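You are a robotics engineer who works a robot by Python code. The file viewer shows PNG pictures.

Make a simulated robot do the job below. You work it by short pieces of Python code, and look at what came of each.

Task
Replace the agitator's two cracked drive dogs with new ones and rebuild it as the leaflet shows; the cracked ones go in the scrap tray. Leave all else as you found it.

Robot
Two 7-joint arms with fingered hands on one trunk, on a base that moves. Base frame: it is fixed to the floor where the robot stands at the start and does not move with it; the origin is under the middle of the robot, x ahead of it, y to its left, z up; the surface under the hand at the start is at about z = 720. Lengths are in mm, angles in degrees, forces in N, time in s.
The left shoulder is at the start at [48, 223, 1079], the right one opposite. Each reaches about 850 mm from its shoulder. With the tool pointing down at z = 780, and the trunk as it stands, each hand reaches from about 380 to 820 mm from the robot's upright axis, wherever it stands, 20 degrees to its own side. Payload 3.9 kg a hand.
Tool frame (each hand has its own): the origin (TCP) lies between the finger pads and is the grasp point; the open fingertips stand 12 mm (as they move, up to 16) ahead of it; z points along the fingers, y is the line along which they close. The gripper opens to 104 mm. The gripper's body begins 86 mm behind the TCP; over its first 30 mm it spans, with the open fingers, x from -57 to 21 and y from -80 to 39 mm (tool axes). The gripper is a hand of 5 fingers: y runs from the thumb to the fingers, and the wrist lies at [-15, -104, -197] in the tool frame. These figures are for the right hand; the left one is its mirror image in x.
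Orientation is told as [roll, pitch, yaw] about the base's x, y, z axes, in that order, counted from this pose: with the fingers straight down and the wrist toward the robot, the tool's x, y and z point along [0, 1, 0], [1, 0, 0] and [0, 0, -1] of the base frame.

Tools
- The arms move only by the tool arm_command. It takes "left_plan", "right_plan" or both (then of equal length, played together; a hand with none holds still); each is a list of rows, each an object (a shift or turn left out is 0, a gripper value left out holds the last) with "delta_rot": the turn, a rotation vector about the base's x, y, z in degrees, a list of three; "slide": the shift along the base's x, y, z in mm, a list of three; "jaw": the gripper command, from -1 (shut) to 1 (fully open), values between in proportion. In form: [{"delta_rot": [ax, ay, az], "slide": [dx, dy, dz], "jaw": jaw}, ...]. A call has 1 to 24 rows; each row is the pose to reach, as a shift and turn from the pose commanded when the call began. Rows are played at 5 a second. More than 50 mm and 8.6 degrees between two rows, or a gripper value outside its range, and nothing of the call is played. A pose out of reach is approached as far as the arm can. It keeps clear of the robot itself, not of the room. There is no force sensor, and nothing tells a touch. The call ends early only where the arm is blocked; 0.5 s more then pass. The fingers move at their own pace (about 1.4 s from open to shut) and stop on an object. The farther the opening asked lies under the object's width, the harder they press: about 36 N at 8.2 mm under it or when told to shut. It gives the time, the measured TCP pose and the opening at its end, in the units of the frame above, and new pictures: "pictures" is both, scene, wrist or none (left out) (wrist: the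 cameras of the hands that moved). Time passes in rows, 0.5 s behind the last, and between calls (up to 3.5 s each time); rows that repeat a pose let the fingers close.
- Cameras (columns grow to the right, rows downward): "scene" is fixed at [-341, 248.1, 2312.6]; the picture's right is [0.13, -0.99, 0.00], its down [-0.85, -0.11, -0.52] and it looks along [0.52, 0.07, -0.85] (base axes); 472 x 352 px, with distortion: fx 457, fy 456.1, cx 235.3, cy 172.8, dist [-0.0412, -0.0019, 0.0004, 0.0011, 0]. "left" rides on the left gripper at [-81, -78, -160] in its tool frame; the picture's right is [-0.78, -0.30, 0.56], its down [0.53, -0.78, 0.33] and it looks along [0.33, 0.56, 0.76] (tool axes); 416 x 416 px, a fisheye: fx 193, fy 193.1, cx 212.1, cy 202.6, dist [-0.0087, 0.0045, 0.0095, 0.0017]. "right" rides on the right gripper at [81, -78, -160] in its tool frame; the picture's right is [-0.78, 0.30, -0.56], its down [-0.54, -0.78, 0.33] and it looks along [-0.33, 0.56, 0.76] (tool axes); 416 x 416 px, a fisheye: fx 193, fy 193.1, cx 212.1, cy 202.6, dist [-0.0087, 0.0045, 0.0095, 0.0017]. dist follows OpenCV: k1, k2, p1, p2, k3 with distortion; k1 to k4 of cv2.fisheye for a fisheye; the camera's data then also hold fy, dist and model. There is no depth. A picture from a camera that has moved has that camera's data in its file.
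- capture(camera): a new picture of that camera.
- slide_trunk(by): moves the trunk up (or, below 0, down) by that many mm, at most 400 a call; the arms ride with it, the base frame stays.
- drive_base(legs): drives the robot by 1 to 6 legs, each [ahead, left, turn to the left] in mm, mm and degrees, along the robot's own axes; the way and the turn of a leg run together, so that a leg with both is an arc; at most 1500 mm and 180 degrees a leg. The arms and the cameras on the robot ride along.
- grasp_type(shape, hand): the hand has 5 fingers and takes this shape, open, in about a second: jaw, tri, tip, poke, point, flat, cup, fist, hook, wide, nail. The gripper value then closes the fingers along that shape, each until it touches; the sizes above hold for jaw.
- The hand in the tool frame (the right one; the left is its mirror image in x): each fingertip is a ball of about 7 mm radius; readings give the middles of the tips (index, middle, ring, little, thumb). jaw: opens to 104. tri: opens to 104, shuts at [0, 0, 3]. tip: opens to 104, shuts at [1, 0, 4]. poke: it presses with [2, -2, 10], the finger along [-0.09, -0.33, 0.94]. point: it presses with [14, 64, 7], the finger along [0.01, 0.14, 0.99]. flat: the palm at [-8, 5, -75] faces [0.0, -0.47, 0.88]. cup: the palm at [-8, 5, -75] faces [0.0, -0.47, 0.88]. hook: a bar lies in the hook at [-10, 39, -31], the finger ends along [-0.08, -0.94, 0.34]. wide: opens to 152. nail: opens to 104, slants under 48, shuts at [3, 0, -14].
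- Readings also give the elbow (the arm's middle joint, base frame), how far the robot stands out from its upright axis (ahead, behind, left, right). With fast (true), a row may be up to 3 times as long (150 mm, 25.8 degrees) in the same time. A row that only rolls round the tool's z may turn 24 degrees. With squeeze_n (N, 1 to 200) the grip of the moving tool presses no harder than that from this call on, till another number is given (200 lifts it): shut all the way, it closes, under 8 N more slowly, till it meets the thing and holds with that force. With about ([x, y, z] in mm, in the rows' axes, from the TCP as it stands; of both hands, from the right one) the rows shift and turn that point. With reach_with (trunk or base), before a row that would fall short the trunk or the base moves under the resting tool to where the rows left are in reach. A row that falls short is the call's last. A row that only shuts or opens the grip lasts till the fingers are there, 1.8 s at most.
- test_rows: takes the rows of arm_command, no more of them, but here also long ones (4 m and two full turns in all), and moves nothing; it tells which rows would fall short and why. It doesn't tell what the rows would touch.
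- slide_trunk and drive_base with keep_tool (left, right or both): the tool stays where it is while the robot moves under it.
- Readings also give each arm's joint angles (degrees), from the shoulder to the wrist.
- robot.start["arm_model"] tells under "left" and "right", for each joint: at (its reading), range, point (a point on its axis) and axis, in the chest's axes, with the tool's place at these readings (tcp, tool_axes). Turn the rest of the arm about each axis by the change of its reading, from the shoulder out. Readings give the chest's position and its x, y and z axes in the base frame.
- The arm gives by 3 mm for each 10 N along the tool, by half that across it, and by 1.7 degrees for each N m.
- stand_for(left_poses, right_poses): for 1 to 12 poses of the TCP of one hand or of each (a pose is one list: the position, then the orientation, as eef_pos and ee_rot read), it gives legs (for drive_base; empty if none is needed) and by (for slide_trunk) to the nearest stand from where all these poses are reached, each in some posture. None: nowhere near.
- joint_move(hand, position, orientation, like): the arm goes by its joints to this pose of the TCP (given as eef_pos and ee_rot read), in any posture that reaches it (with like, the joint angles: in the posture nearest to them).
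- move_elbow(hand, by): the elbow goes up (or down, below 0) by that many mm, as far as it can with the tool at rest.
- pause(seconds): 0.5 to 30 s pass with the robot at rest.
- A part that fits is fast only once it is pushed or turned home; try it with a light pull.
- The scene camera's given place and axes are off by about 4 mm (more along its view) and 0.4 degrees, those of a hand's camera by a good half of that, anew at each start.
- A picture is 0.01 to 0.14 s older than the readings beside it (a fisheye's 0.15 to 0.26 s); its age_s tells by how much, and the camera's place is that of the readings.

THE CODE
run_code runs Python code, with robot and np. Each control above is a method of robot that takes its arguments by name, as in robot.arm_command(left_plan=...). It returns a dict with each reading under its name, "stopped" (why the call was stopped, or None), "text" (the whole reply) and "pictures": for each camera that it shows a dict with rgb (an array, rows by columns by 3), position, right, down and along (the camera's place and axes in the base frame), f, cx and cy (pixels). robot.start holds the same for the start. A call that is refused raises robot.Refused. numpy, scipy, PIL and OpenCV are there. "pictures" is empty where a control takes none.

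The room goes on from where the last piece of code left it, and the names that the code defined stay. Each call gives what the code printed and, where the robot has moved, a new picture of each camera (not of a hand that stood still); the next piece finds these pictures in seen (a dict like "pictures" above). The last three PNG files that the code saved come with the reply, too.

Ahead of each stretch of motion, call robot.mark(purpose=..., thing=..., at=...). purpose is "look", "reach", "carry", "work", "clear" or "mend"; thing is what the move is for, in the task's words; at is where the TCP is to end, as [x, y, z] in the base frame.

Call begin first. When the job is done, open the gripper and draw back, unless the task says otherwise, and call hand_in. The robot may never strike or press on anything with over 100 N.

Request:
begin()

```text
The code runs in /workdir/runs/start0.
clock: 0.0
left_eef_pos: [310.7, 411.9, 1199.1]
left_ee_rot: [-0.1, 0.0, 0.0]
left_gripper_width: 103.5
left_shape: jaw
left_fingertips: [[-6.4, 57.8, 2.8], [11.0, 59.1, 4.0], [27.6, 59.8, 0.5], [42.7, 56.5, -19.2], [0.1, -58.6, 2.0]]
left_joint angles: [41.8, 119.2, 9.9, 106.7, 119.7, -87.6, 19.4]
left_elbow: [-27.1, 505.0, 1224.6]
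right_eef_pos: [435.6, 34.5, 1273.2]
right_ee_rot: [0.0, 0.2, 0.1]
right_gripper_width: 103.6
right_shape: jaw
right_fingertips: [[6.6, 57.8, 2.7], [-10.4, 58.1, 4.7], [-27.9, 59.4, -0.5], [-43.5, 56.6, -19.3], [0.2, -59.1, 1.9]]
right_joint angles: [142.6, 6.0, -74.9, 70.0, -87.6, 107.6, -114.5]
right_elbow: [273.7, -237.2, 1316.1]
trunk travel left (down, up): [-200.0, 191.0]
robot x, y, heading: [1.5, 0.4, 0.0]
stands out: [511.0, 415.0, 586.0, 308.0]
chest position: [7.3, 3.3, 1082.4]
chest axes: [[0.9913, -0.0003, -0.1314], [0.0, 1.0, -0.002], [0.1314, 0.002, 0.9913]]
at 0 s; pictures: scene, right, left
```

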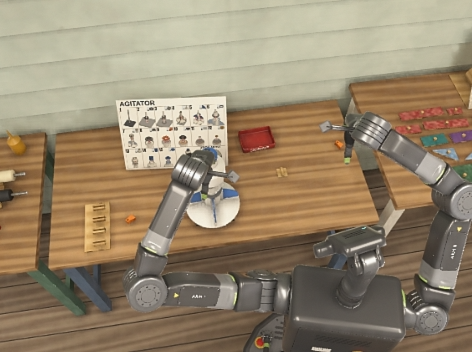

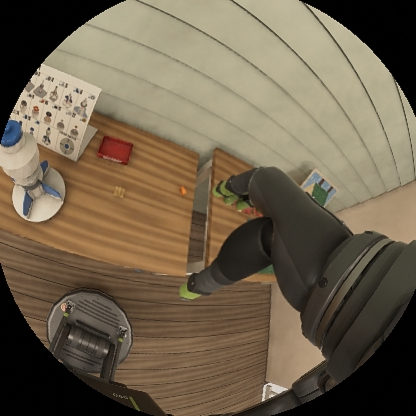

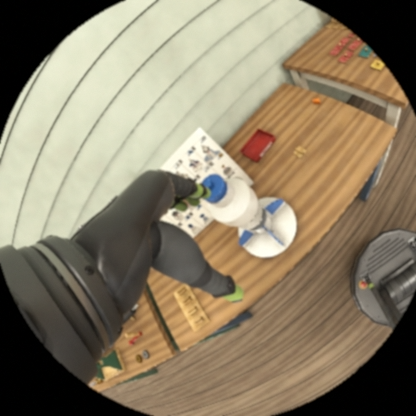

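```python
import numpy as np, cv2, json
from PIL import Image
print(robot.start.keys())
for k,v in robot.start['pictures'].items():
    print(k,{a:(b if a!='rgb' else b.shape) for a,b in v.items()})
print(robot.start['arm_model'])
def up(img,box=None,s=4,name='a.png'):
    if box: img=img[box[1]:box[3],box[0]:box[2]]
    im=cv2.resize(img,None,fx=s,fy=s,interpolation=cv2.INTER_CUBIC)
    Image.fromarray(im).save(name)
P=robot.start['pictures']
up(P['scene']['rgb'],(60,80,380,270),4,'a.png')
up(P['scene']['rgb'],(105,85,245,185),9,'b.png')
up(P['right']['rgb'],(0,50,210,240),6,'c.png')
```

```text
dict_keys(['stopped', 'text', 'clock', 'left_eef_pos', 'left_ee_rot', 'left_gripper_width', 'left_shape', 'left_fingertips', 'left_joint angles', 'left_elbow', 'right_eef_pos', 'right_ee_rot', 'right_gripper_width', 'right_shape', 'right_fingertips', 'right_joint angles', 'right_elbow', 'trunk travel left (down, up)', 'robot x, y, heading', 'stands out', 'chest position', 'chest axes', 'pictures', 'arm_model'])
scene {'position': array([-341. ,  248.1, 2312.6]), 'right': array([ 0.1314, -0.9913,  0.    ]), 'down': array([-0.8454, -0.1121, -0.5223]), 'along': array([ 0.5177,  0.0687, -0.8528]), 'f': 457.0, 'cx': 235.3, 'cy': 172.8, 'fy': 456.1, 'dist': array([-0.0412, -0.0019,  0.0004,  0.0011,  0.    ]), 'model': 'radial', 'age_s': 0.034, 'rgb': (352, 472, 3)}
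right {'position': array([ 358. ,  113.4, 1433.6]), 'right': array([ 0.2968, -0.7758,  0.5568]), 'down': array([-0.7769, -0.5353, -0.3316]), 'along': array([ 0.5553, -0.3341, -0.7616]), 'f': 193.0, 'cx': 212.1, 'cy': 202.6, 'fy': 193.1, 'dist': array([-0.0087,  0.0045,  0.0095,  0.0017]), 'model': 'fisheye', 'age_s': 0.238, 'rgb': (416, 416, 3)}
left {'position': array([ 233.1,  331.1, 1357.8]), 'right': array([-0.297 , -0.7766, -0.5556]), 'down': array([-0.7763,  0.5352, -0.3331]), 'along': array([ 0.556 ,  0.3323, -0.7619]), 'f': 193.0, 'cx': 212.1, 'cy': 202.6, 'fy': 193.1, 'dist': array([-0.0087,  0.0045,  0.0095,  0.0017]), 'model': 'fisheye', 'age_s': 0.253, 'rgb': (416, 416, 3)}
{'left': {'at': [41.79, 119.2, 9.93, 106.7, 119.72, -87.63, 19.35], 'range': [[-66.0, 170.0], [-23.0, 147.0], [-147.0, 147.0], [2.0, 144.0], [-164.0, 164.0], [-115.0, 115.0], [-172.0, 172.0]], 'point': [[39.7, 151.4, 0.9], [39.7, 220.9, 1.0], [7.7, 306.6, 37.0], [-54.2, 504.9, 136.1], [11.0, 488.9, 208.6], [155.1, 420.5, 338.4], [193.7, 420.7, 299.2]], 'axis': [[0.0003, -1.0, -0.002], [0.7455, -0.0011, 0.6665], [0.3254, -0.8721, -0.3655], [0.7015, 0.4818, -0.5252], [-0.7008, 0.3324, -0.6311], [-0.2353, -0.943, -0.2354], [-0.7018, -0.0027, 0.7124]], 'slides': [False, False, False, False, False, False, False], 'tcp': [284.7, 406.2, 156.6], 'tool_axes': [[-0.0008, 1.0, 0.003], [0.9913, 0.0004, 0.1318], [0.1318, 0.0031, -0.9913]]}, 'right': {'at': [142.57, 5.99, -74.94, 70.05, -87.63, 107.56, -114.49], 'range': [[-66.0, 170.0], [-23.0, 147.0], [-147.0, 147.0], [2.0, 144.0], [-164.0, 164.0], [-115.0, 115.0], [-172.0, 172.0]], 'point': [[39.8, -155.7, 0.3], [39.8, -225.2, 0.1], [99.2, -235.6, 77.7], [234.9, -240.7, 263.6], [254.0, -165.4, 324.7], [268.3, 12.7, 426.5], [306.9, 12.8, 387.3]], 'axis':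 [[0.0003, -1.0, -0.002], [0.7942, 0.0014, -0.6077], [0.6044, -0.1058, 0.7896], [-0.7833, -0.2598, 0.5648], [0.0696, 0.8661, 0.4949], [-0.6496, 0.4159, -0.6365], [0.7008, 0.0029, -0.7133]], 'slides': [False, False, False, False, False, False, False], 'tcp': [397.6, 28.4, 244.6], 'tool_axes': [[-0.001, 1.0, 0.0032], [0.9915, 0.0005, 0.1304], [0.1304, 0.0033, -0.9915]]}}
at 0 s; pictures: a.png, b.png, c.png
```

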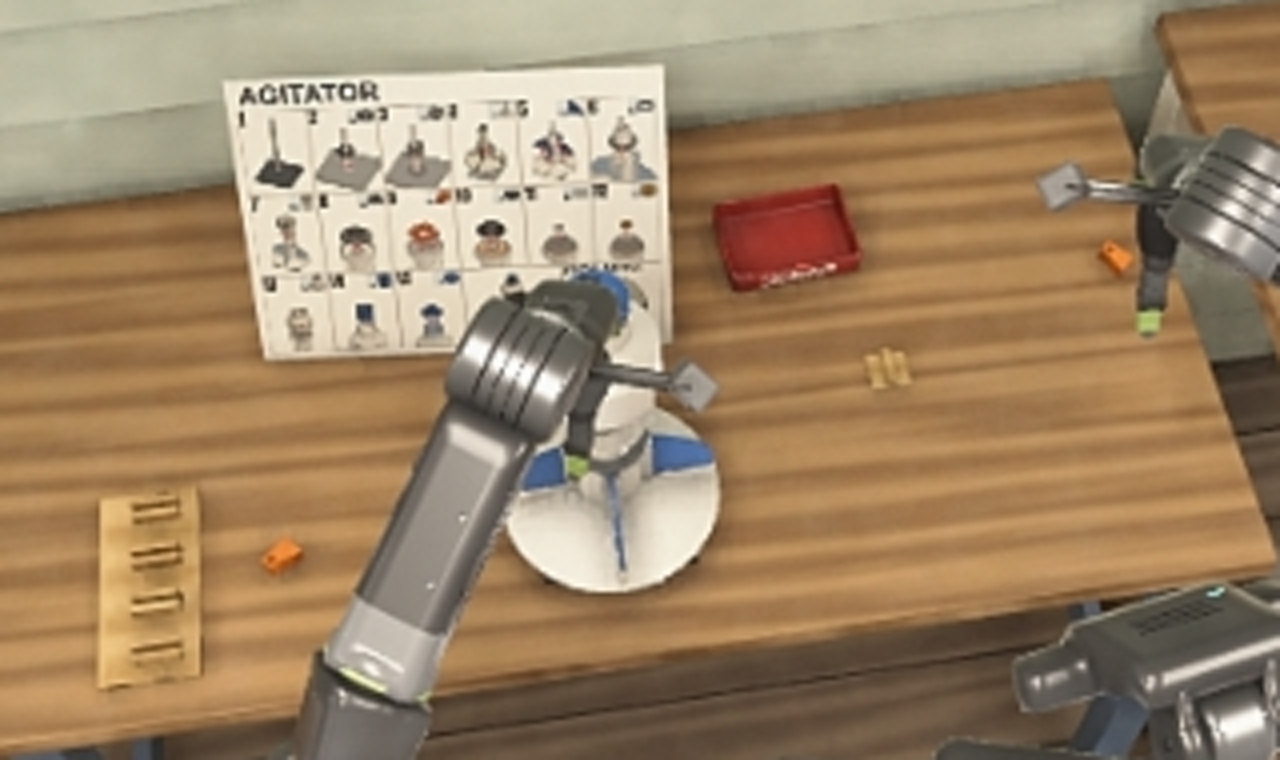

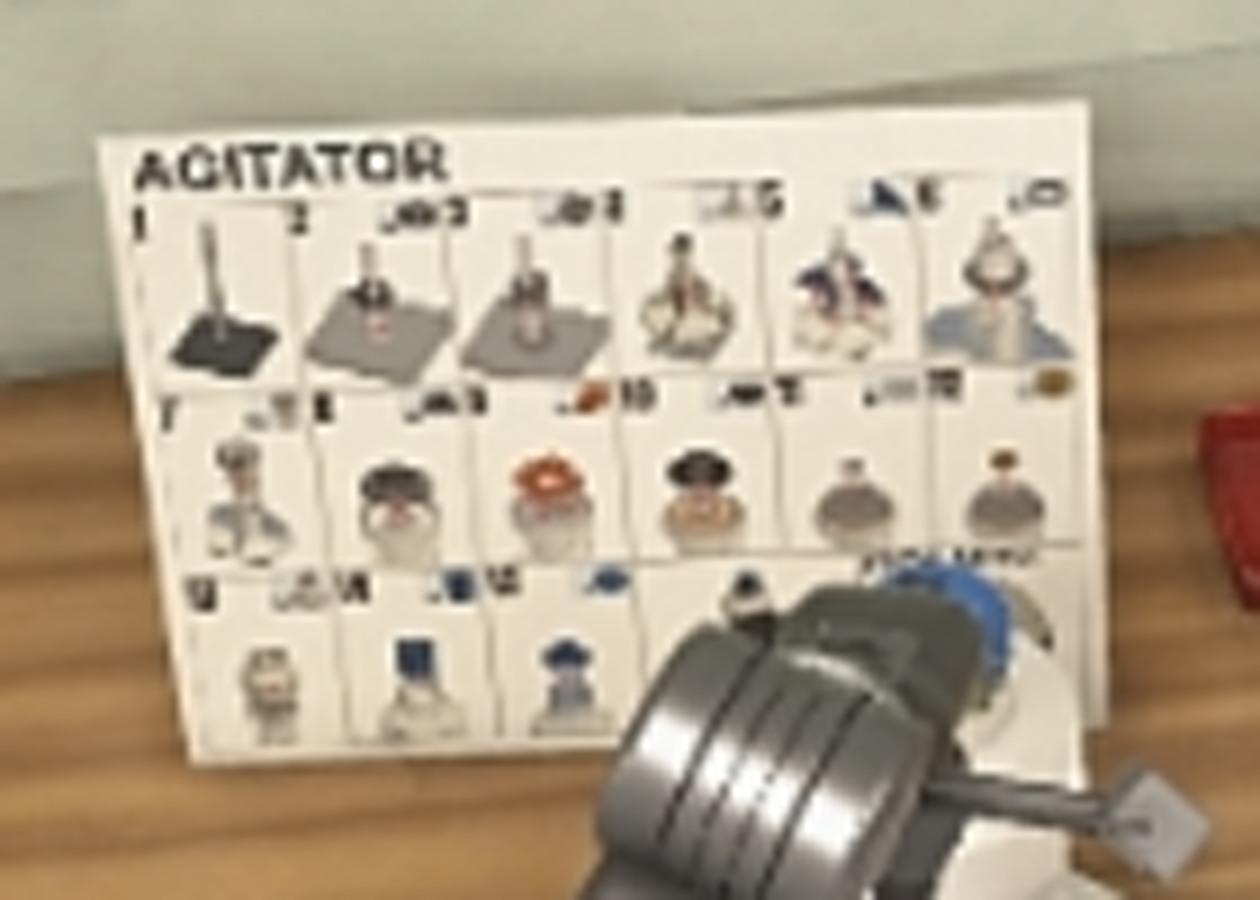

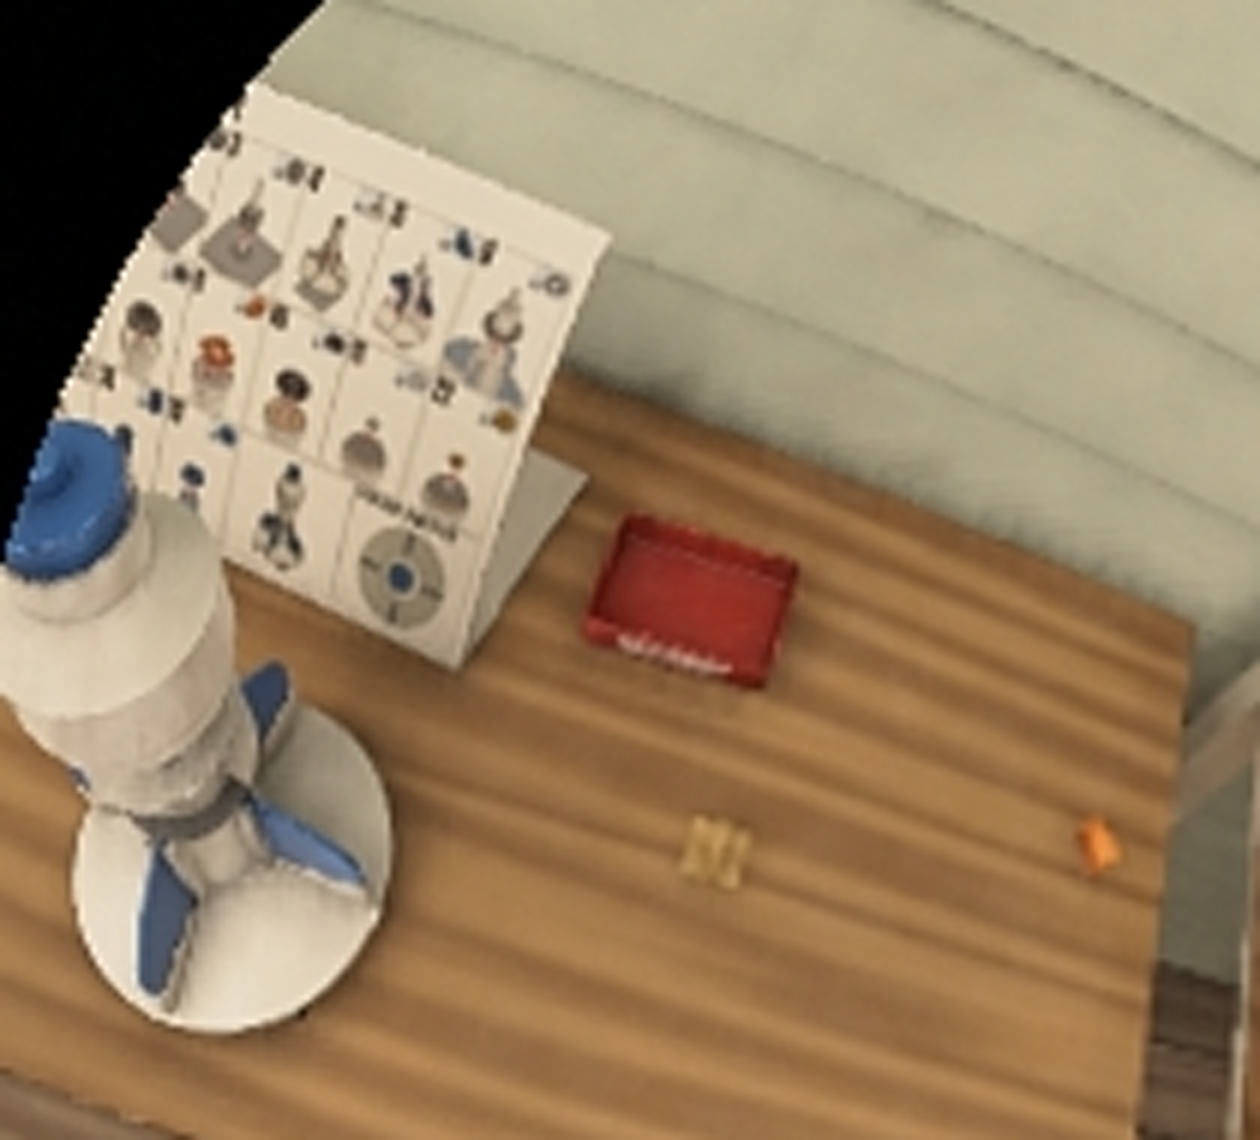

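```python
from scipy.spatial.transform import Rotation as Rot
def camR(c): return np.array([c['right'],c['down'],c['along']],float)
def orth(c):
    u,s,vt=np.linalg.svd(camR(c)); return u@vt
def K(c): return np.array([[c['f'],0,c['cx']],[0,c['fy'],c['cy']],[0,0,1.]])
def ray(c,px):
    p=np.array(px,float).reshape(-1,1,2)
    if c['model']=='fisheye':
        x=(p[:,0,0]-c['cx'])/c['f']; y=(p[:,0,1]-c['cy'])/c['fy']
        td=np.hypot(x,y); t=td.copy(); k=c['dist']
        for _ in range(30):
            f=t*(1+k[0]*t**2+k[1]*t**4+k[2]*t**6+k[3]*t**8)-td
            t-=f/(1+3*k[0]*t**2+5*k[1]*t**4+7*k[2]*t**6+9*k[3]*t**8)
        s=np.sin(t)/np.maximum(td,1e-9)
        d=np.stack([x*s,y*s,np.cos(t)],1)
    else:
        n=cv2.undistortPoints(p,K(c),np.array(c['dist'],float)).reshape(-1,2)
        d=np.c_[n,np.ones(len(n))]
    d=d@orth(c); d/=np.linalg.norm(d,axis=1)[:,None]
    return d if np.ndim(px)>1 else d[0]
def proj(c,X):
    X=np.array(X,float); sh=X.shape
    q=(X.reshape(-1,3)-c['position'])@orth(c).T
    k=c['dist']
    if c['model']=='fisheye':
        r=np.hypot(q[:,0],q[:,1]); t=np.arctan2(r,q[:,2])
        td=t*(1+k[0]*t**2+k[1]*t**4+k[2]*t**6+k[3]*t**8)
        s=td/np.maximum(r,1e-9); x=q[:,0]*s;y=q[:,1]*s
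    else:
        a=q[:,0]/q[:,2];b=q[:,1]/q[:,2];r2=a*a+b*b
        s=1+k[0]*r2+k[1]*r2**2+k[4]*r2**3
        x=a*s+2*k[2]*a*b+k[3]*(r2+2*a*a); y=b*s+k[2]*(r2+2*b*b)+2*k[3]*a*b
    return np.stack([c['f']*x+c['cx'],c['fy']*y+c['cy']],1).reshape(sh[:-1]+(2,))
def onz(c,px,z):
    d=ray(c,px); p=np.array(c['position'],float)
    if d.ndim==1: return p+d*(z-p[2])/d[2]
    return p+d*((z-p[2])/d[:,2])[:,None]
def tri(*obs):
    A=np.zeros((3,3));b=np.zeros(3)
    L=[]
    for c,px in obs:
        d=ray(c,px);M=np.eye(3)-np.outer(d,d);A+=M;b+=M@c['position'];L.append((M,c['position']))
    X=np.linalg.solve(A,b)
    return X,[round(float(np.linalg.norm(M@(X-p))),1) for M,p in L]
def avg(cam,n=6):
    cs=[robot.capture(camera=cam)['pictures'][cam] for _ in range(n)]
    c=dict(cs[-1]); c['rgb']=np.mean([x['rgb'].astype(float) for x in cs],0).round().astype(np.uint8); return c
def sample(c,X):
    p=proj(c,X).astype(np.float32)
    return cv2.remap(c['rgb'],p[...,0],p[...,1],cv2.INTER_CUBIC)
def top(c,cx,cy,z,half=100,s=4,name=None,grid=10,marks=()):
    n=int(2*half*s); u=(np.arange(n)+.5)/s-half
    X=np.zeros((n,n,3)); X[...,0]=cx-u[:,None]; X[...,1]=cy-u[None,:]; X[...,2]=z
    im=sample(c,X).copy()
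    if grid:
        for g in np.arange(np.ceil((cx-half)/grid)*grid,cx+half,grid):
            r=int((cx+half-g)*s); cv2.line(im,(0,r),(8,r),(255,255,0),1); cv2.putText(im,str(int(g)),(10,r+4),0,.4,(0,0,255),1)
        for g in np.arange(np.ceil((cy-half)/grid)*grid,cy+half,grid):
            r=int((cy+half-g)*s); cv2.line(im,(r,0),(r,8),(255,255,0),1); cv2.putText(im,str(int(g)),(r-12,20),0,.4,(0,0,255),1)
    for m in marks:
        cv2.drawMarker(im,(int((cy+half-m[1])*s),int((cx+half-m[0])*s)),(0,255,0),cv2.MARKER_CROSS,12,1)
    if name: Image.fromarray(im).save(name)
    return im
np.set_printoptions(precision=2,suppress=True,linewidth=160)
S0=avg('scene');R0=avg('right');L0=avg('left')
print(robot.capture(camera='left')['text'])
top(S0,500,300,720,600,1.1,'a.png',50)
top(R0,500,300,720,600,1.1,'b.png',50)
up(L0['rgb'],(140,80,340,350),5,'c.png')
```

```text
taken
at 0 s; pictures: a.png, b.png, c.png
```

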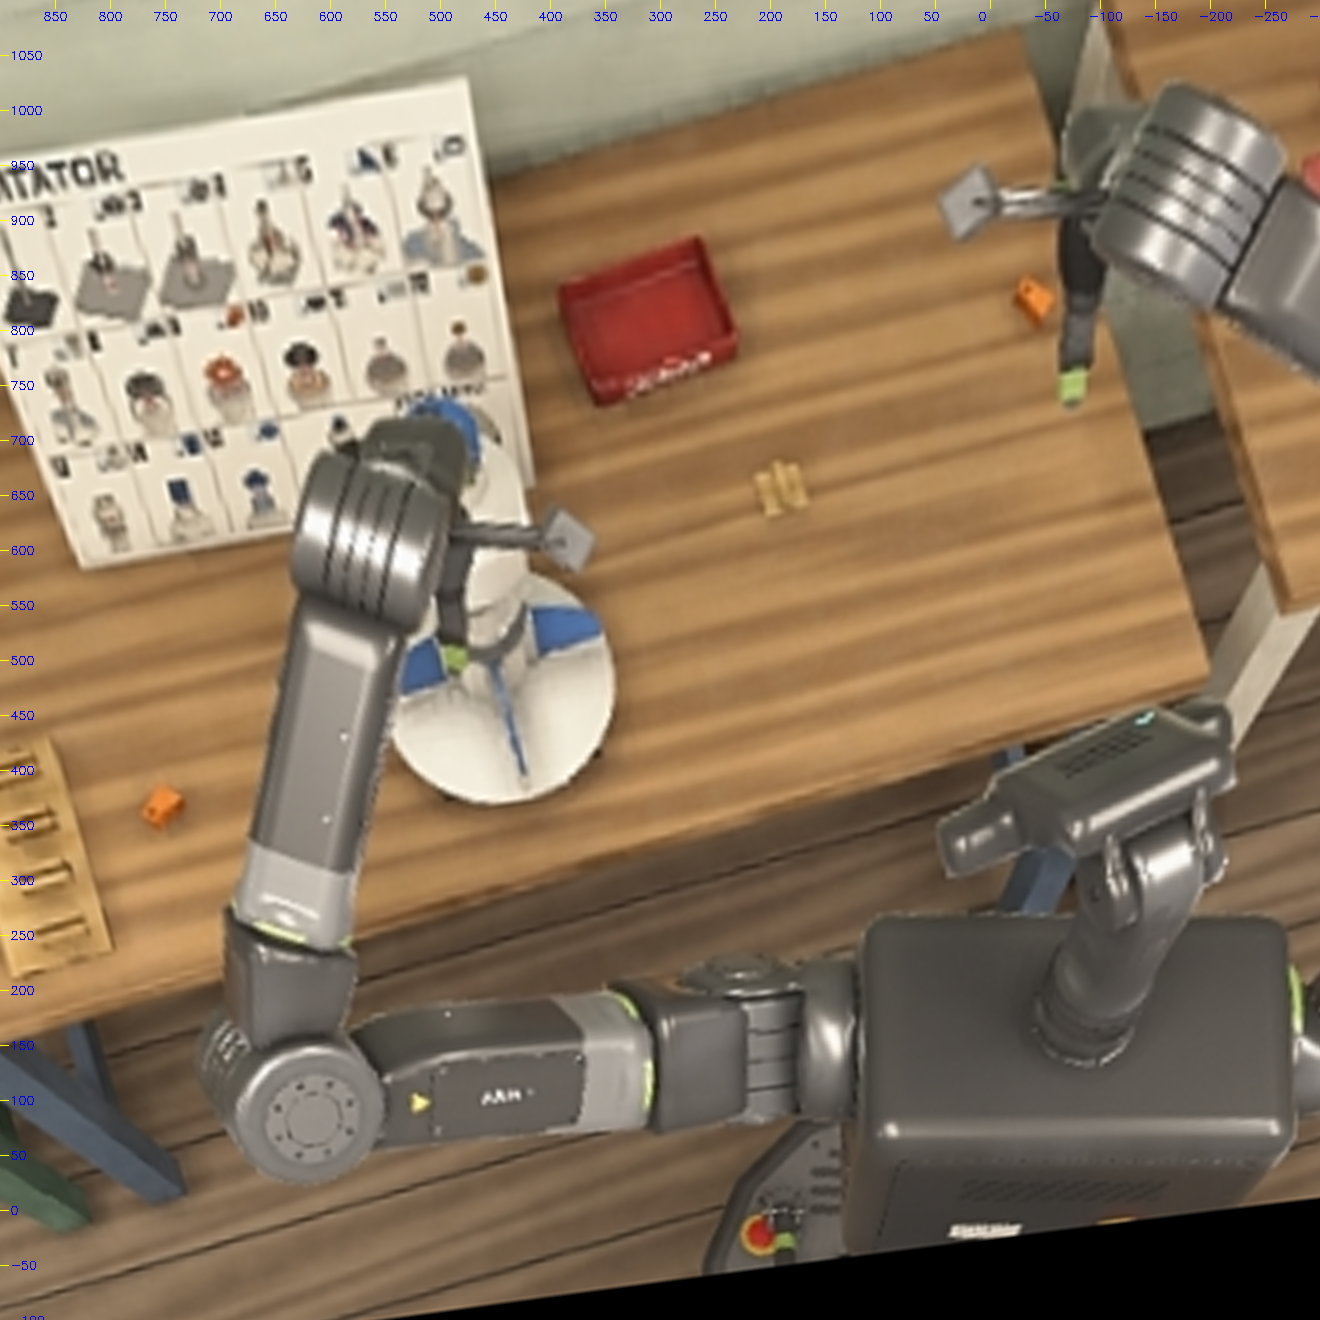

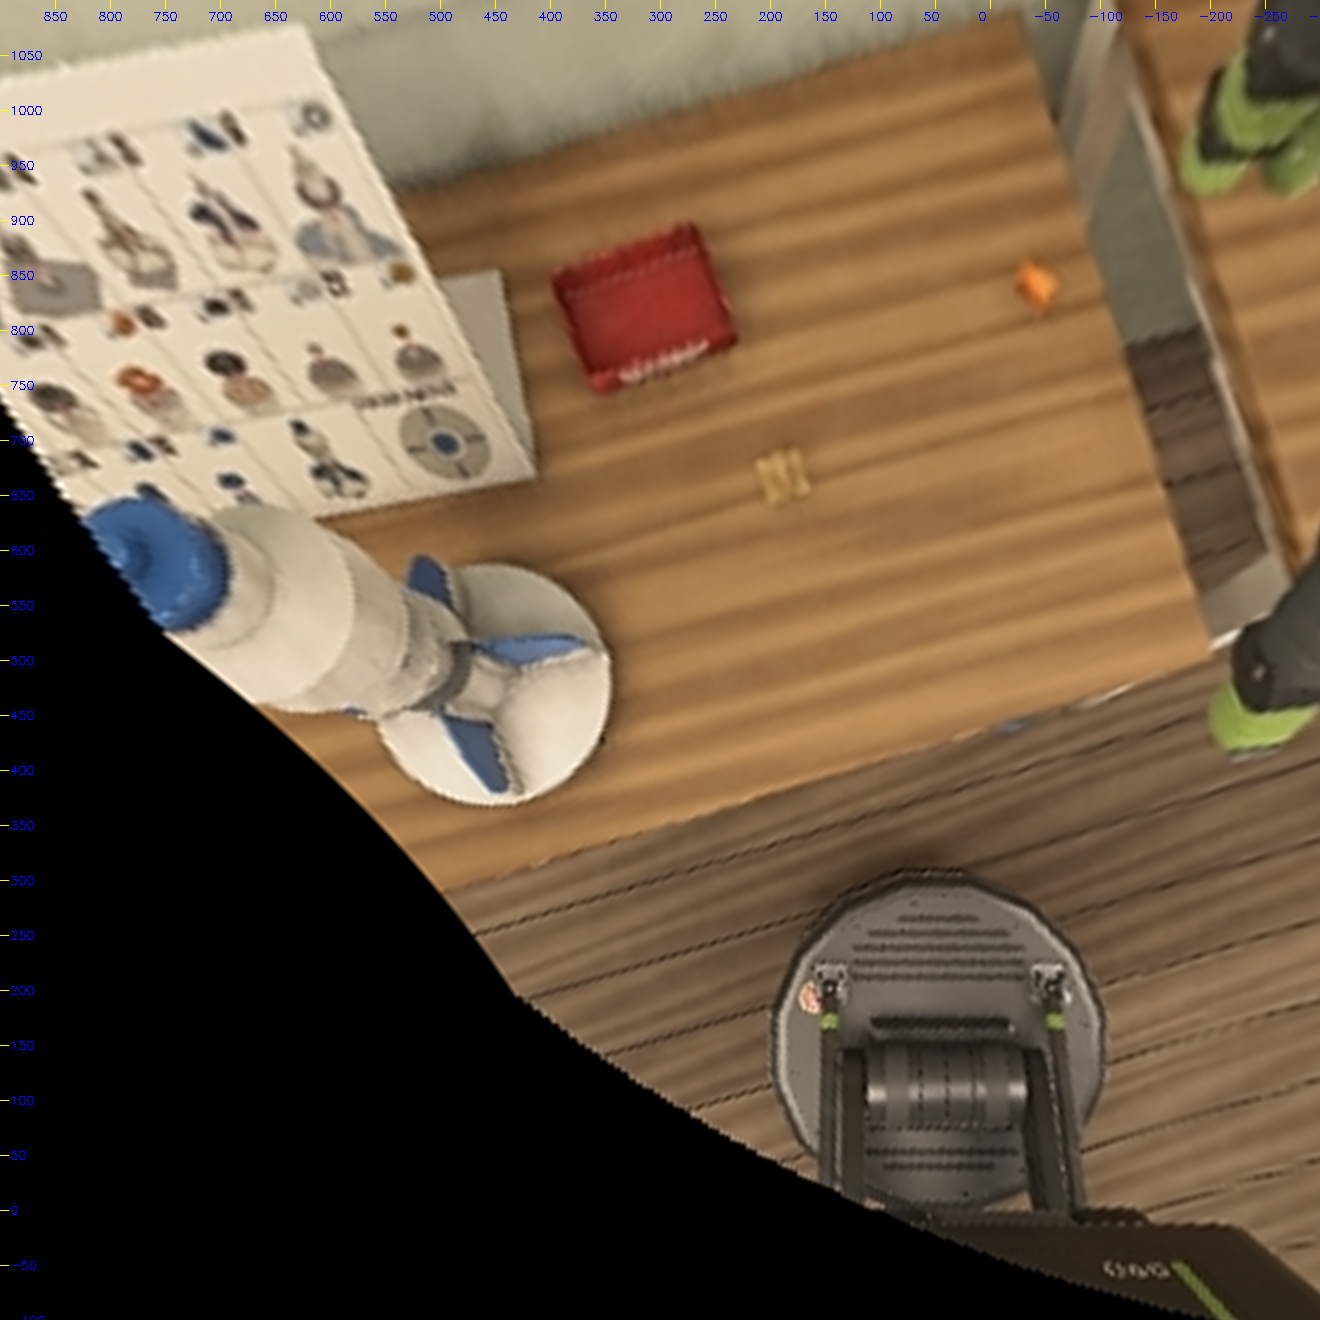

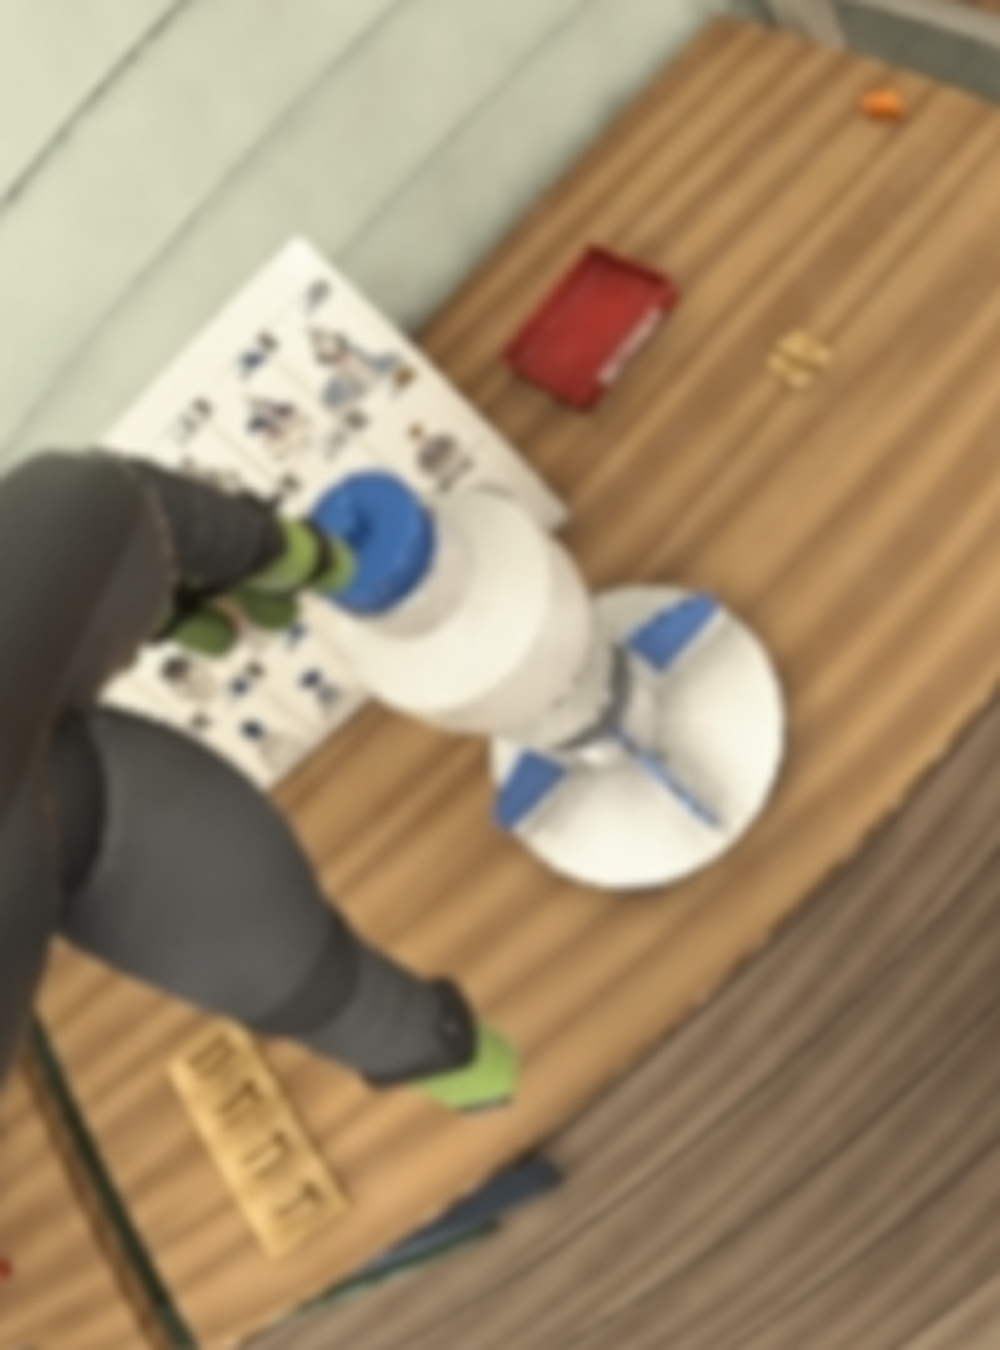

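```python
def tp(u,v,cx=500,cy=300,z=720,half=600,s=1.1): return np.array([cx+half-v/s,cy+half-u/s,z])
def pS(u,v): return (S0,proj(S0,tp(u,v)))
def pR(u,v): return (R0,proj(R0,tp(u,v)))
def pL(u,v): return (L0,(140+(u+.5)/5-.5,80+(v+.5)/5-.5))
print('leaf TR',tri(pS(467,78),pR(303,25),pL(300,236)))
print('leaf BR',tri(pS(534,484),pR(536,476),pL(568,520)))
print('dog R',tri(pS(1034,300),pR(1037,285),pL(882,104)))
print('holder',tri(pS(781,489),pR(783,477),pL(799,360)))
print('table corner',tri(pS(1020,28),pR(1018,10),pL(722,17)))
print('cap knob',tri(pR(118,545),pL(343,508)))
print('cap ctr',tri(pR(155,563),pL(370,538)))
print('skirt',tri(pS(503,685),pR(492,683),pL(637,735)))
print('leaf BL',onz(S0,pS(82,568)[1],722))
top(S0,330,800,720,180,3,'a.png',20)
up(S0['rgb'],(0,0,472,352),3,'b.png')
```

```text
leaf TR (array([808.78, 436.59, 981.97]), [4.2, 3.3, 1.0])
leaf BR (array([670.61, 416.5 , 706.48]), [1.8, 2.7, 1.1])
dog R (array([824.74, -38.76, 733.99]), [6.3, 5.6, 0.8])
holder (array([666.44, 188.12, 711.32]), [4.9, 3.5, 2.7])
table corner (array([1078.1 ,  -25.77,  722.55]), [4.6, 7.3, 2.8])
cap knob (array([ 476.19,  439.37, 1090.76]), [0.3, 0.3])
cap ctr (array([ 475.09,  442.79, 1068.39]), [1.0, 1.0])
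skirt (array([473.46, 443.49, 731.85]), [2.9, 4.7, 1.9])
leaf BL [582.48 824.73 722.  ]
at 0 s; pictures: a.png, b.png
```

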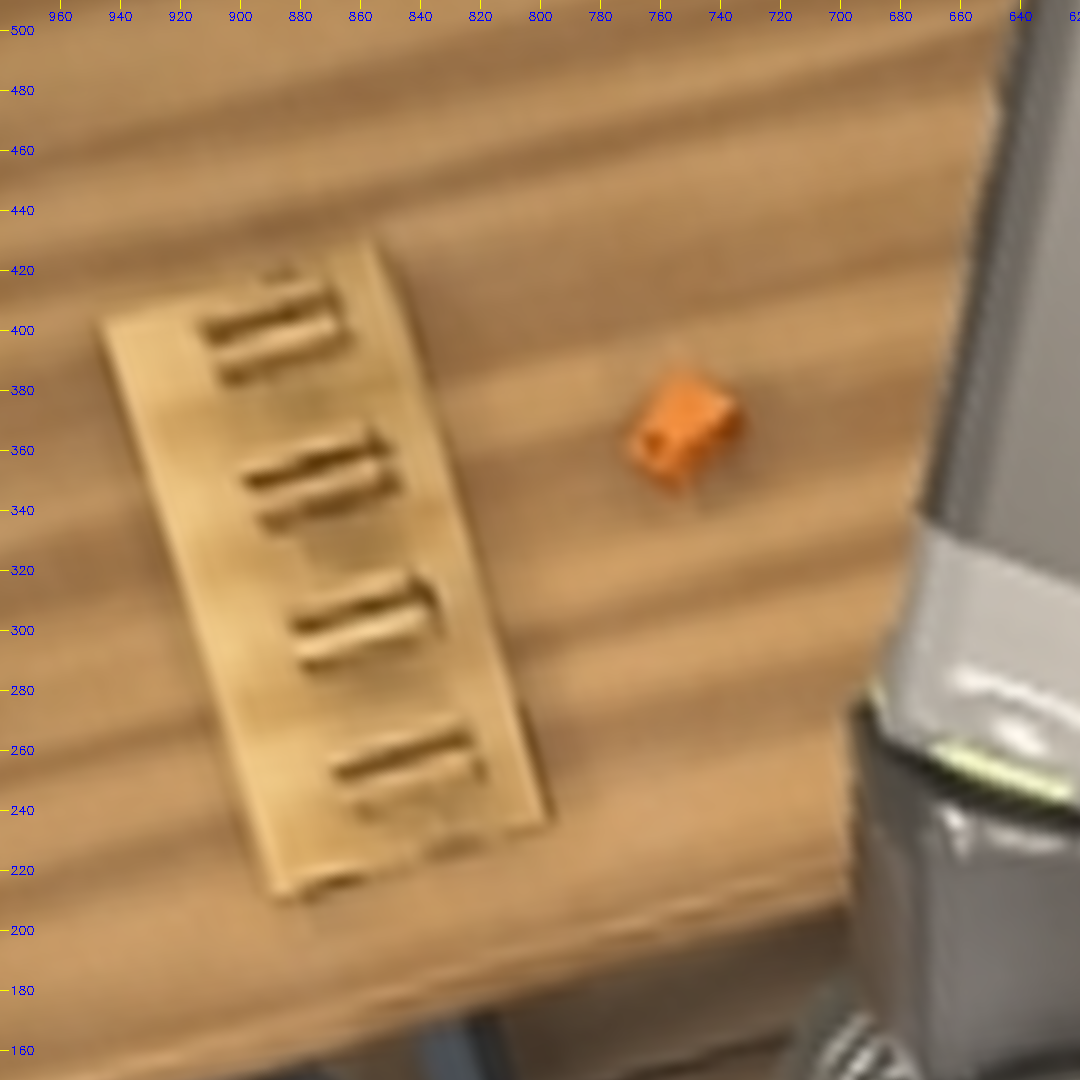

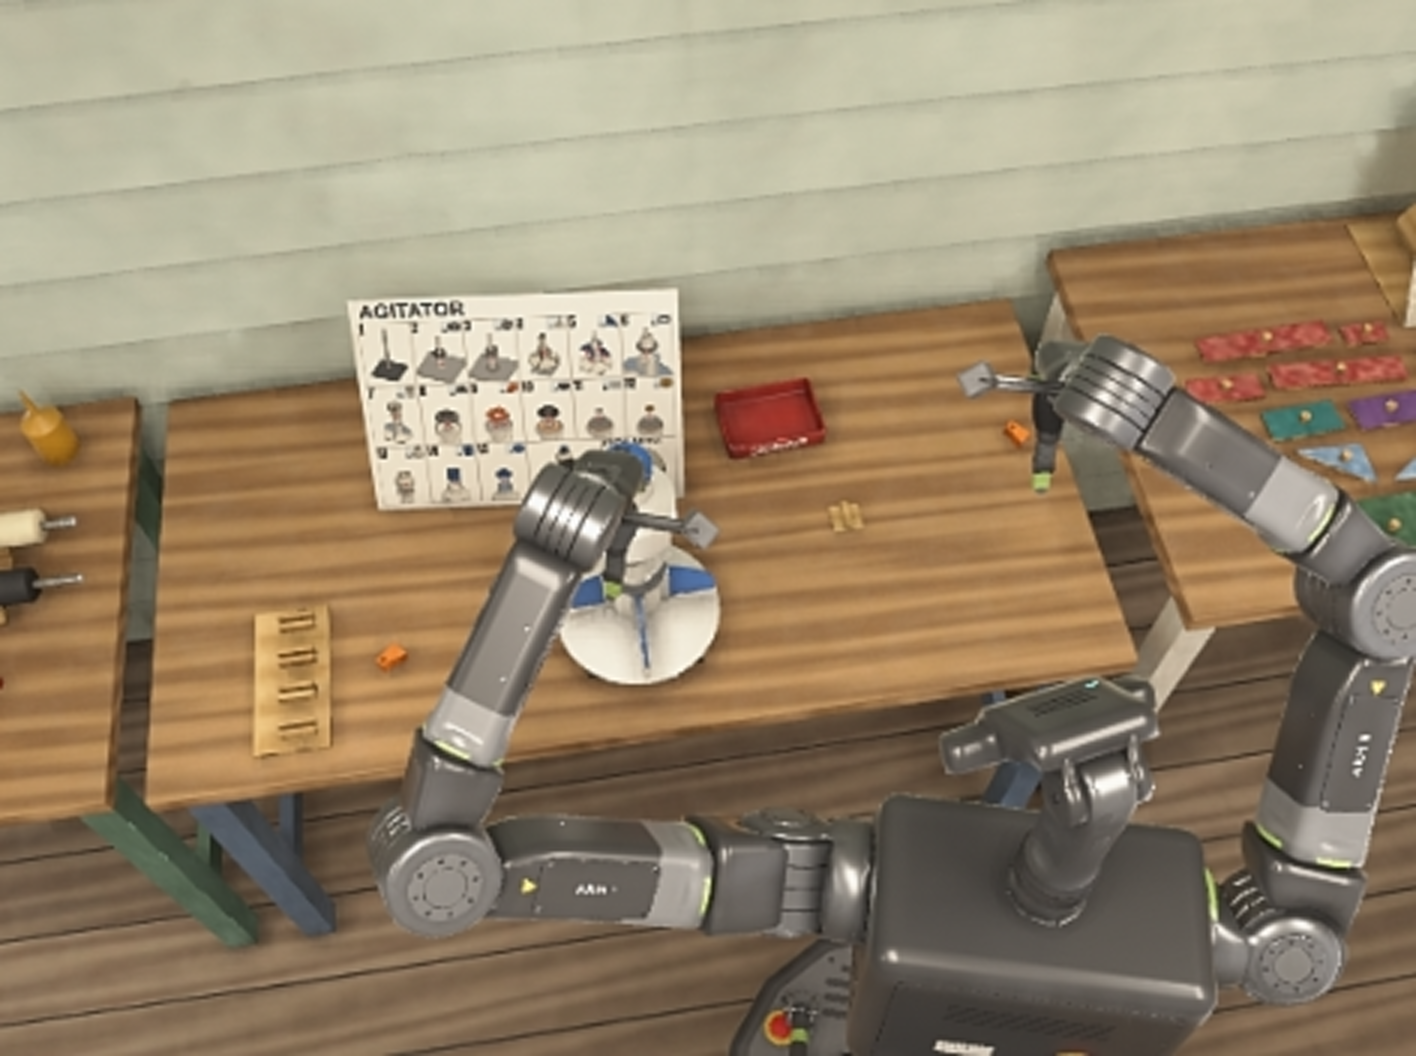

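```python
R00=np.array([[0,1,0],[1,0,0],[0,0,-1.]]).T
def Rm(rpy): return Rot.from_euler('xyz',rpy,degrees=True).as_matrix()@R00
def rpy(R): return Rot.from_matrix(R@R00.T).as_euler('xyz',degrees=True)
def Rz(a): return Rot.from_euler('z',a,degrees=True).as_matrix()
def Rv(v): return Rot.from_rotvec(np.array(v,float),degrees=True).as_matrix()
AM=robot.start['arm_model']
def fk(h,q):
    m=AM[h];R=np.eye(3);t=np.zeros(3);pts=[];axs=[]
    for i in range(7):
        p=np.array(m['point'][i]);a=np.array(m['axis'][i]);a=a/np.linalg.norm(a)
        pts.append(R@p+t);axs.append(R@a)
        Ri=Rot.from_rotvec(a*np.radians(q[i]-m['at'][i])).as_matrix()
        t=t+R@(p-Ri@p);R=R@Ri
    return R@np.array(m['tcp'])+t,R@np.array(m['tool_axes']).T,np.array(pts),np.array(axs)
ST=robot.start
Cp=np.array(ST['chest position']);CR=np.array(ST['chest axes']).T
for h in('left','right'):
    p,R,pts,_=fk(h,ST[h+'_joint angles']);print(h,Cp+CR@p,rpy(CR@R),(Cp+pts@CR.T))
for yw in (17,47):
    r=robot.stand_for(right_poses=[[475,441,1230,0,0,yw],[475,441,950,0,0,yw],[815,312,790,0,0,17],[828,-39,735,0,0,0],[660,188,740,0,0,17]],left_poses=[[365,752,735,0,0,17],[475,441,1230,0,0,-13],[475,441,950,0,0,-13]])
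    print({k:v for k,v in r.items() if k!='pictures'})
import inspect
print([x for x in dir(robot) if not x.startswith('_')])
```

```text
left [ 310.23  409.8  1199.38] [ 0.03 -0.04  0.08] [[  46.77  154.69 1077.77]
 [  46.79  224.19 1077.73]
 [  19.79  309.97 1117.45]
 [ -28.56  508.49 1223.41]
 [  45.62  492.64 1286.72]
 [ 205.56  424.51 1396.56]
 [ 238.69  424.63 1352.64]]
right [ 433.37   31.92 1273.  ] [0.11 0.08 0.02] [[  46.79 -152.41 1077.78]
 [  46.77 -221.91 1077.72]
 [ 115.81 -232.19 1146.9 ]
 [ 274.66 -237.   1313.45]
 [ 301.62 -161.66 1371.46]
 [ 329.17   16.51 1470.37]
 [ 362.27   16.54 1426.42]]
{'stopped': None, 'text': 'legs: [[150.0, 225.0, 0.0], [0.0, 0.0, 30.0]]\nby: 0.0', 'legs': [[150.0, 225.0, 0.0], [0.0, 0.0, 30.0]], 'by': 0.0}
{'stopped': None, 'text': 'legs: [[150.0, 225.0, 0.0], [0.0, 0.0, 30.0]]\nby: 0.0', 'legs': [[150.0, 225.0, 0.0], [0.0, 0.0, 30.0]], 'by': 0.0}
['Refused', 'start']
at 0 s; pictures: scene
```

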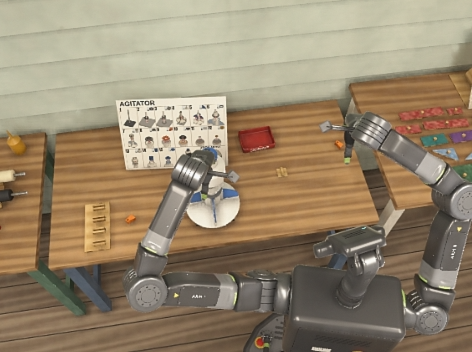

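```python
ST=robot.start
CMD={}
def sync(r,hands=('left','right')):
    for h in hands: CMD[h]=[np.array(r[h+'_eef_pos'],float),Rm(r[h+'_ee_rot'])]
def show(r,hands=('left','right')):
    for h in hands:
        print(h,r[h+'_eef_pos'],r[h+'_ee_rot'],'w',r[h+'_gripper_width'],'q',r[h+'_joint angles'],'el',r[h+'_elbow'])
    print('t',r['clock'],'stopped',r['stopped'],'base',r['robot x, y, heading'],'chest',r['chest position'])
robot.mark(purpose='reach',thing='agitator',at=[456,374,1273])
r=robot.drive_base(legs=[[80,205,17]])
ST=r;sync(r);print(r['text'])
```

```text
clock: 2.2
left_eef_pos: [222.3, 704.9, 1197.3]
left_ee_rot: [-0.2, 0.0, 17.2]
left_gripper_width: 103.5
left_shape: jaw
left_fingertips: [[-6.4, 57.8, 2.8], [11.0, 59.1, 4.0], [27.6, 59.8, 0.5], [42.7, 56.5, -19.2], [0.1, -58.6, 2.0]]
left_joint angles: [41.8, 119.1, 9.8, 106.6, 119.7, -87.7, 19.3]
left_elbow: [-130.4, 697.8, 1223.9]
right_eef_pos: [452.0, 380.6, 1272.1]
right_ee_rot: [-0.2, 0.1, 17.2]
right_gripper_width: 103.6
right_shape: jaw
right_fingertips: [[6.6, 57.8, 2.7], [-10.4, 58.1, 4.7], [-27.9, 59.4, -0.5], [-43.5, 56.6, -19.3], [0.2, -59.1, 1.9]]
right_joint angles: [142.6, 5.8, -75.0, 69.9, -87.7, 107.6, -114.5]
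right_elbow: [380.0, 74.9, 1314.8]
trunk travel left (down, up): [-200.0, 191.0]
robot x, y, heading: [47.8, 221.1, 17.2]
stands out: [511.0, 415.0, 587.0, 306.0]
chest position: [53.2, 223.9, 1084.1]
chest axes: [[0.9471, 0.2926, -0.1316], [-0.2955, 0.9553, -0.0032], [0.1248, 0.042, 0.9913]]
at 2 s; pictures: scene, right, left
```

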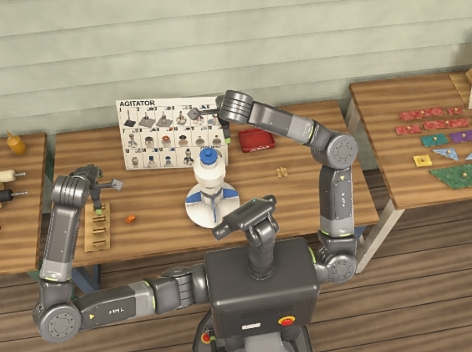

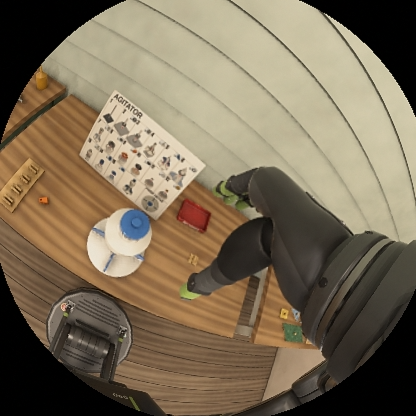

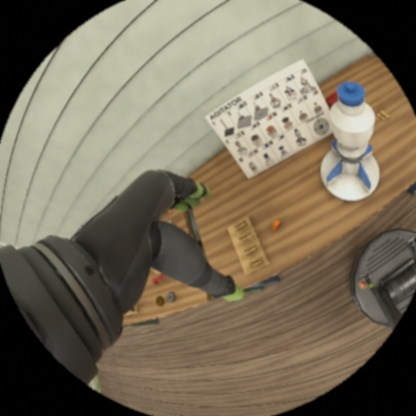

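```python
S1=avg('scene');R1=avg('right');L1=avg('left')
def view(c,target,half=100,n=900,name=None,upv=(0,0,1),polys=(),sharp=0):
    # virtual pinhole view aimed at target; returns a camera dict
    p=np.array(c['position'],float);d=np.array(target,float)-p;D=np.linalg.norm(d);d/=D
    rt=np.cross(d,upv);rt/=np.linalg.norm(rt);dn=np.cross(d,rt)
    f=n/2/half*D;u=(np.arange(n)-(n-1)/2)/f
    X=p+100*(d+u[None,:,None]*rt+u[:,None,None]*dn)
    v=dict(position=p,right=rt,down=dn,along=d,f=f,fy=f,cx=(n-1)/2,cy=(n-1)/2,dist=np.zeros(5),model='radial',rgb=sample(c,X))
    if name: draw(v,name,polys)
    return v
def draw(v,name,polys=()):
    im=v['rgb'].copy();cols=[(0,255,0),(255,0,255),(0,255,255),(255,0,0),(255,255,0)]
    for i,pl in enumerate(polys):
        pl=np.array(pl,float);q=proj(v,pl)
        if pl.ndim==1: cv2.drawMarker(im,tuple(int(round(x)) for x in q),cols[i%5],cv2.MARKER_CROSS,14,1)
        else: cv2.polylines(im,[(q*16).astype(np.int32)],False,cols[i%5],1,cv2.LINE_AA,4)
    if name: Image.fromarray(im).save(name)
    return im
def circ(x,y,z,r,n=73):
    a=np.linspace(0,2*np.pi,n);return np.c_[x+r*np.cos(a),y+r*np.sin(a),np.full(n,z)]
vS=view(S1,(475,441,920),220,1000,'a.png')
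vL=view(L1,(475,441,920),220,1000,'b.png')
vR=view(R1,(620,560,900),330,1200,'c.png')
```

```text
at 2 s; pictures: a.png, b.png, c.png
```

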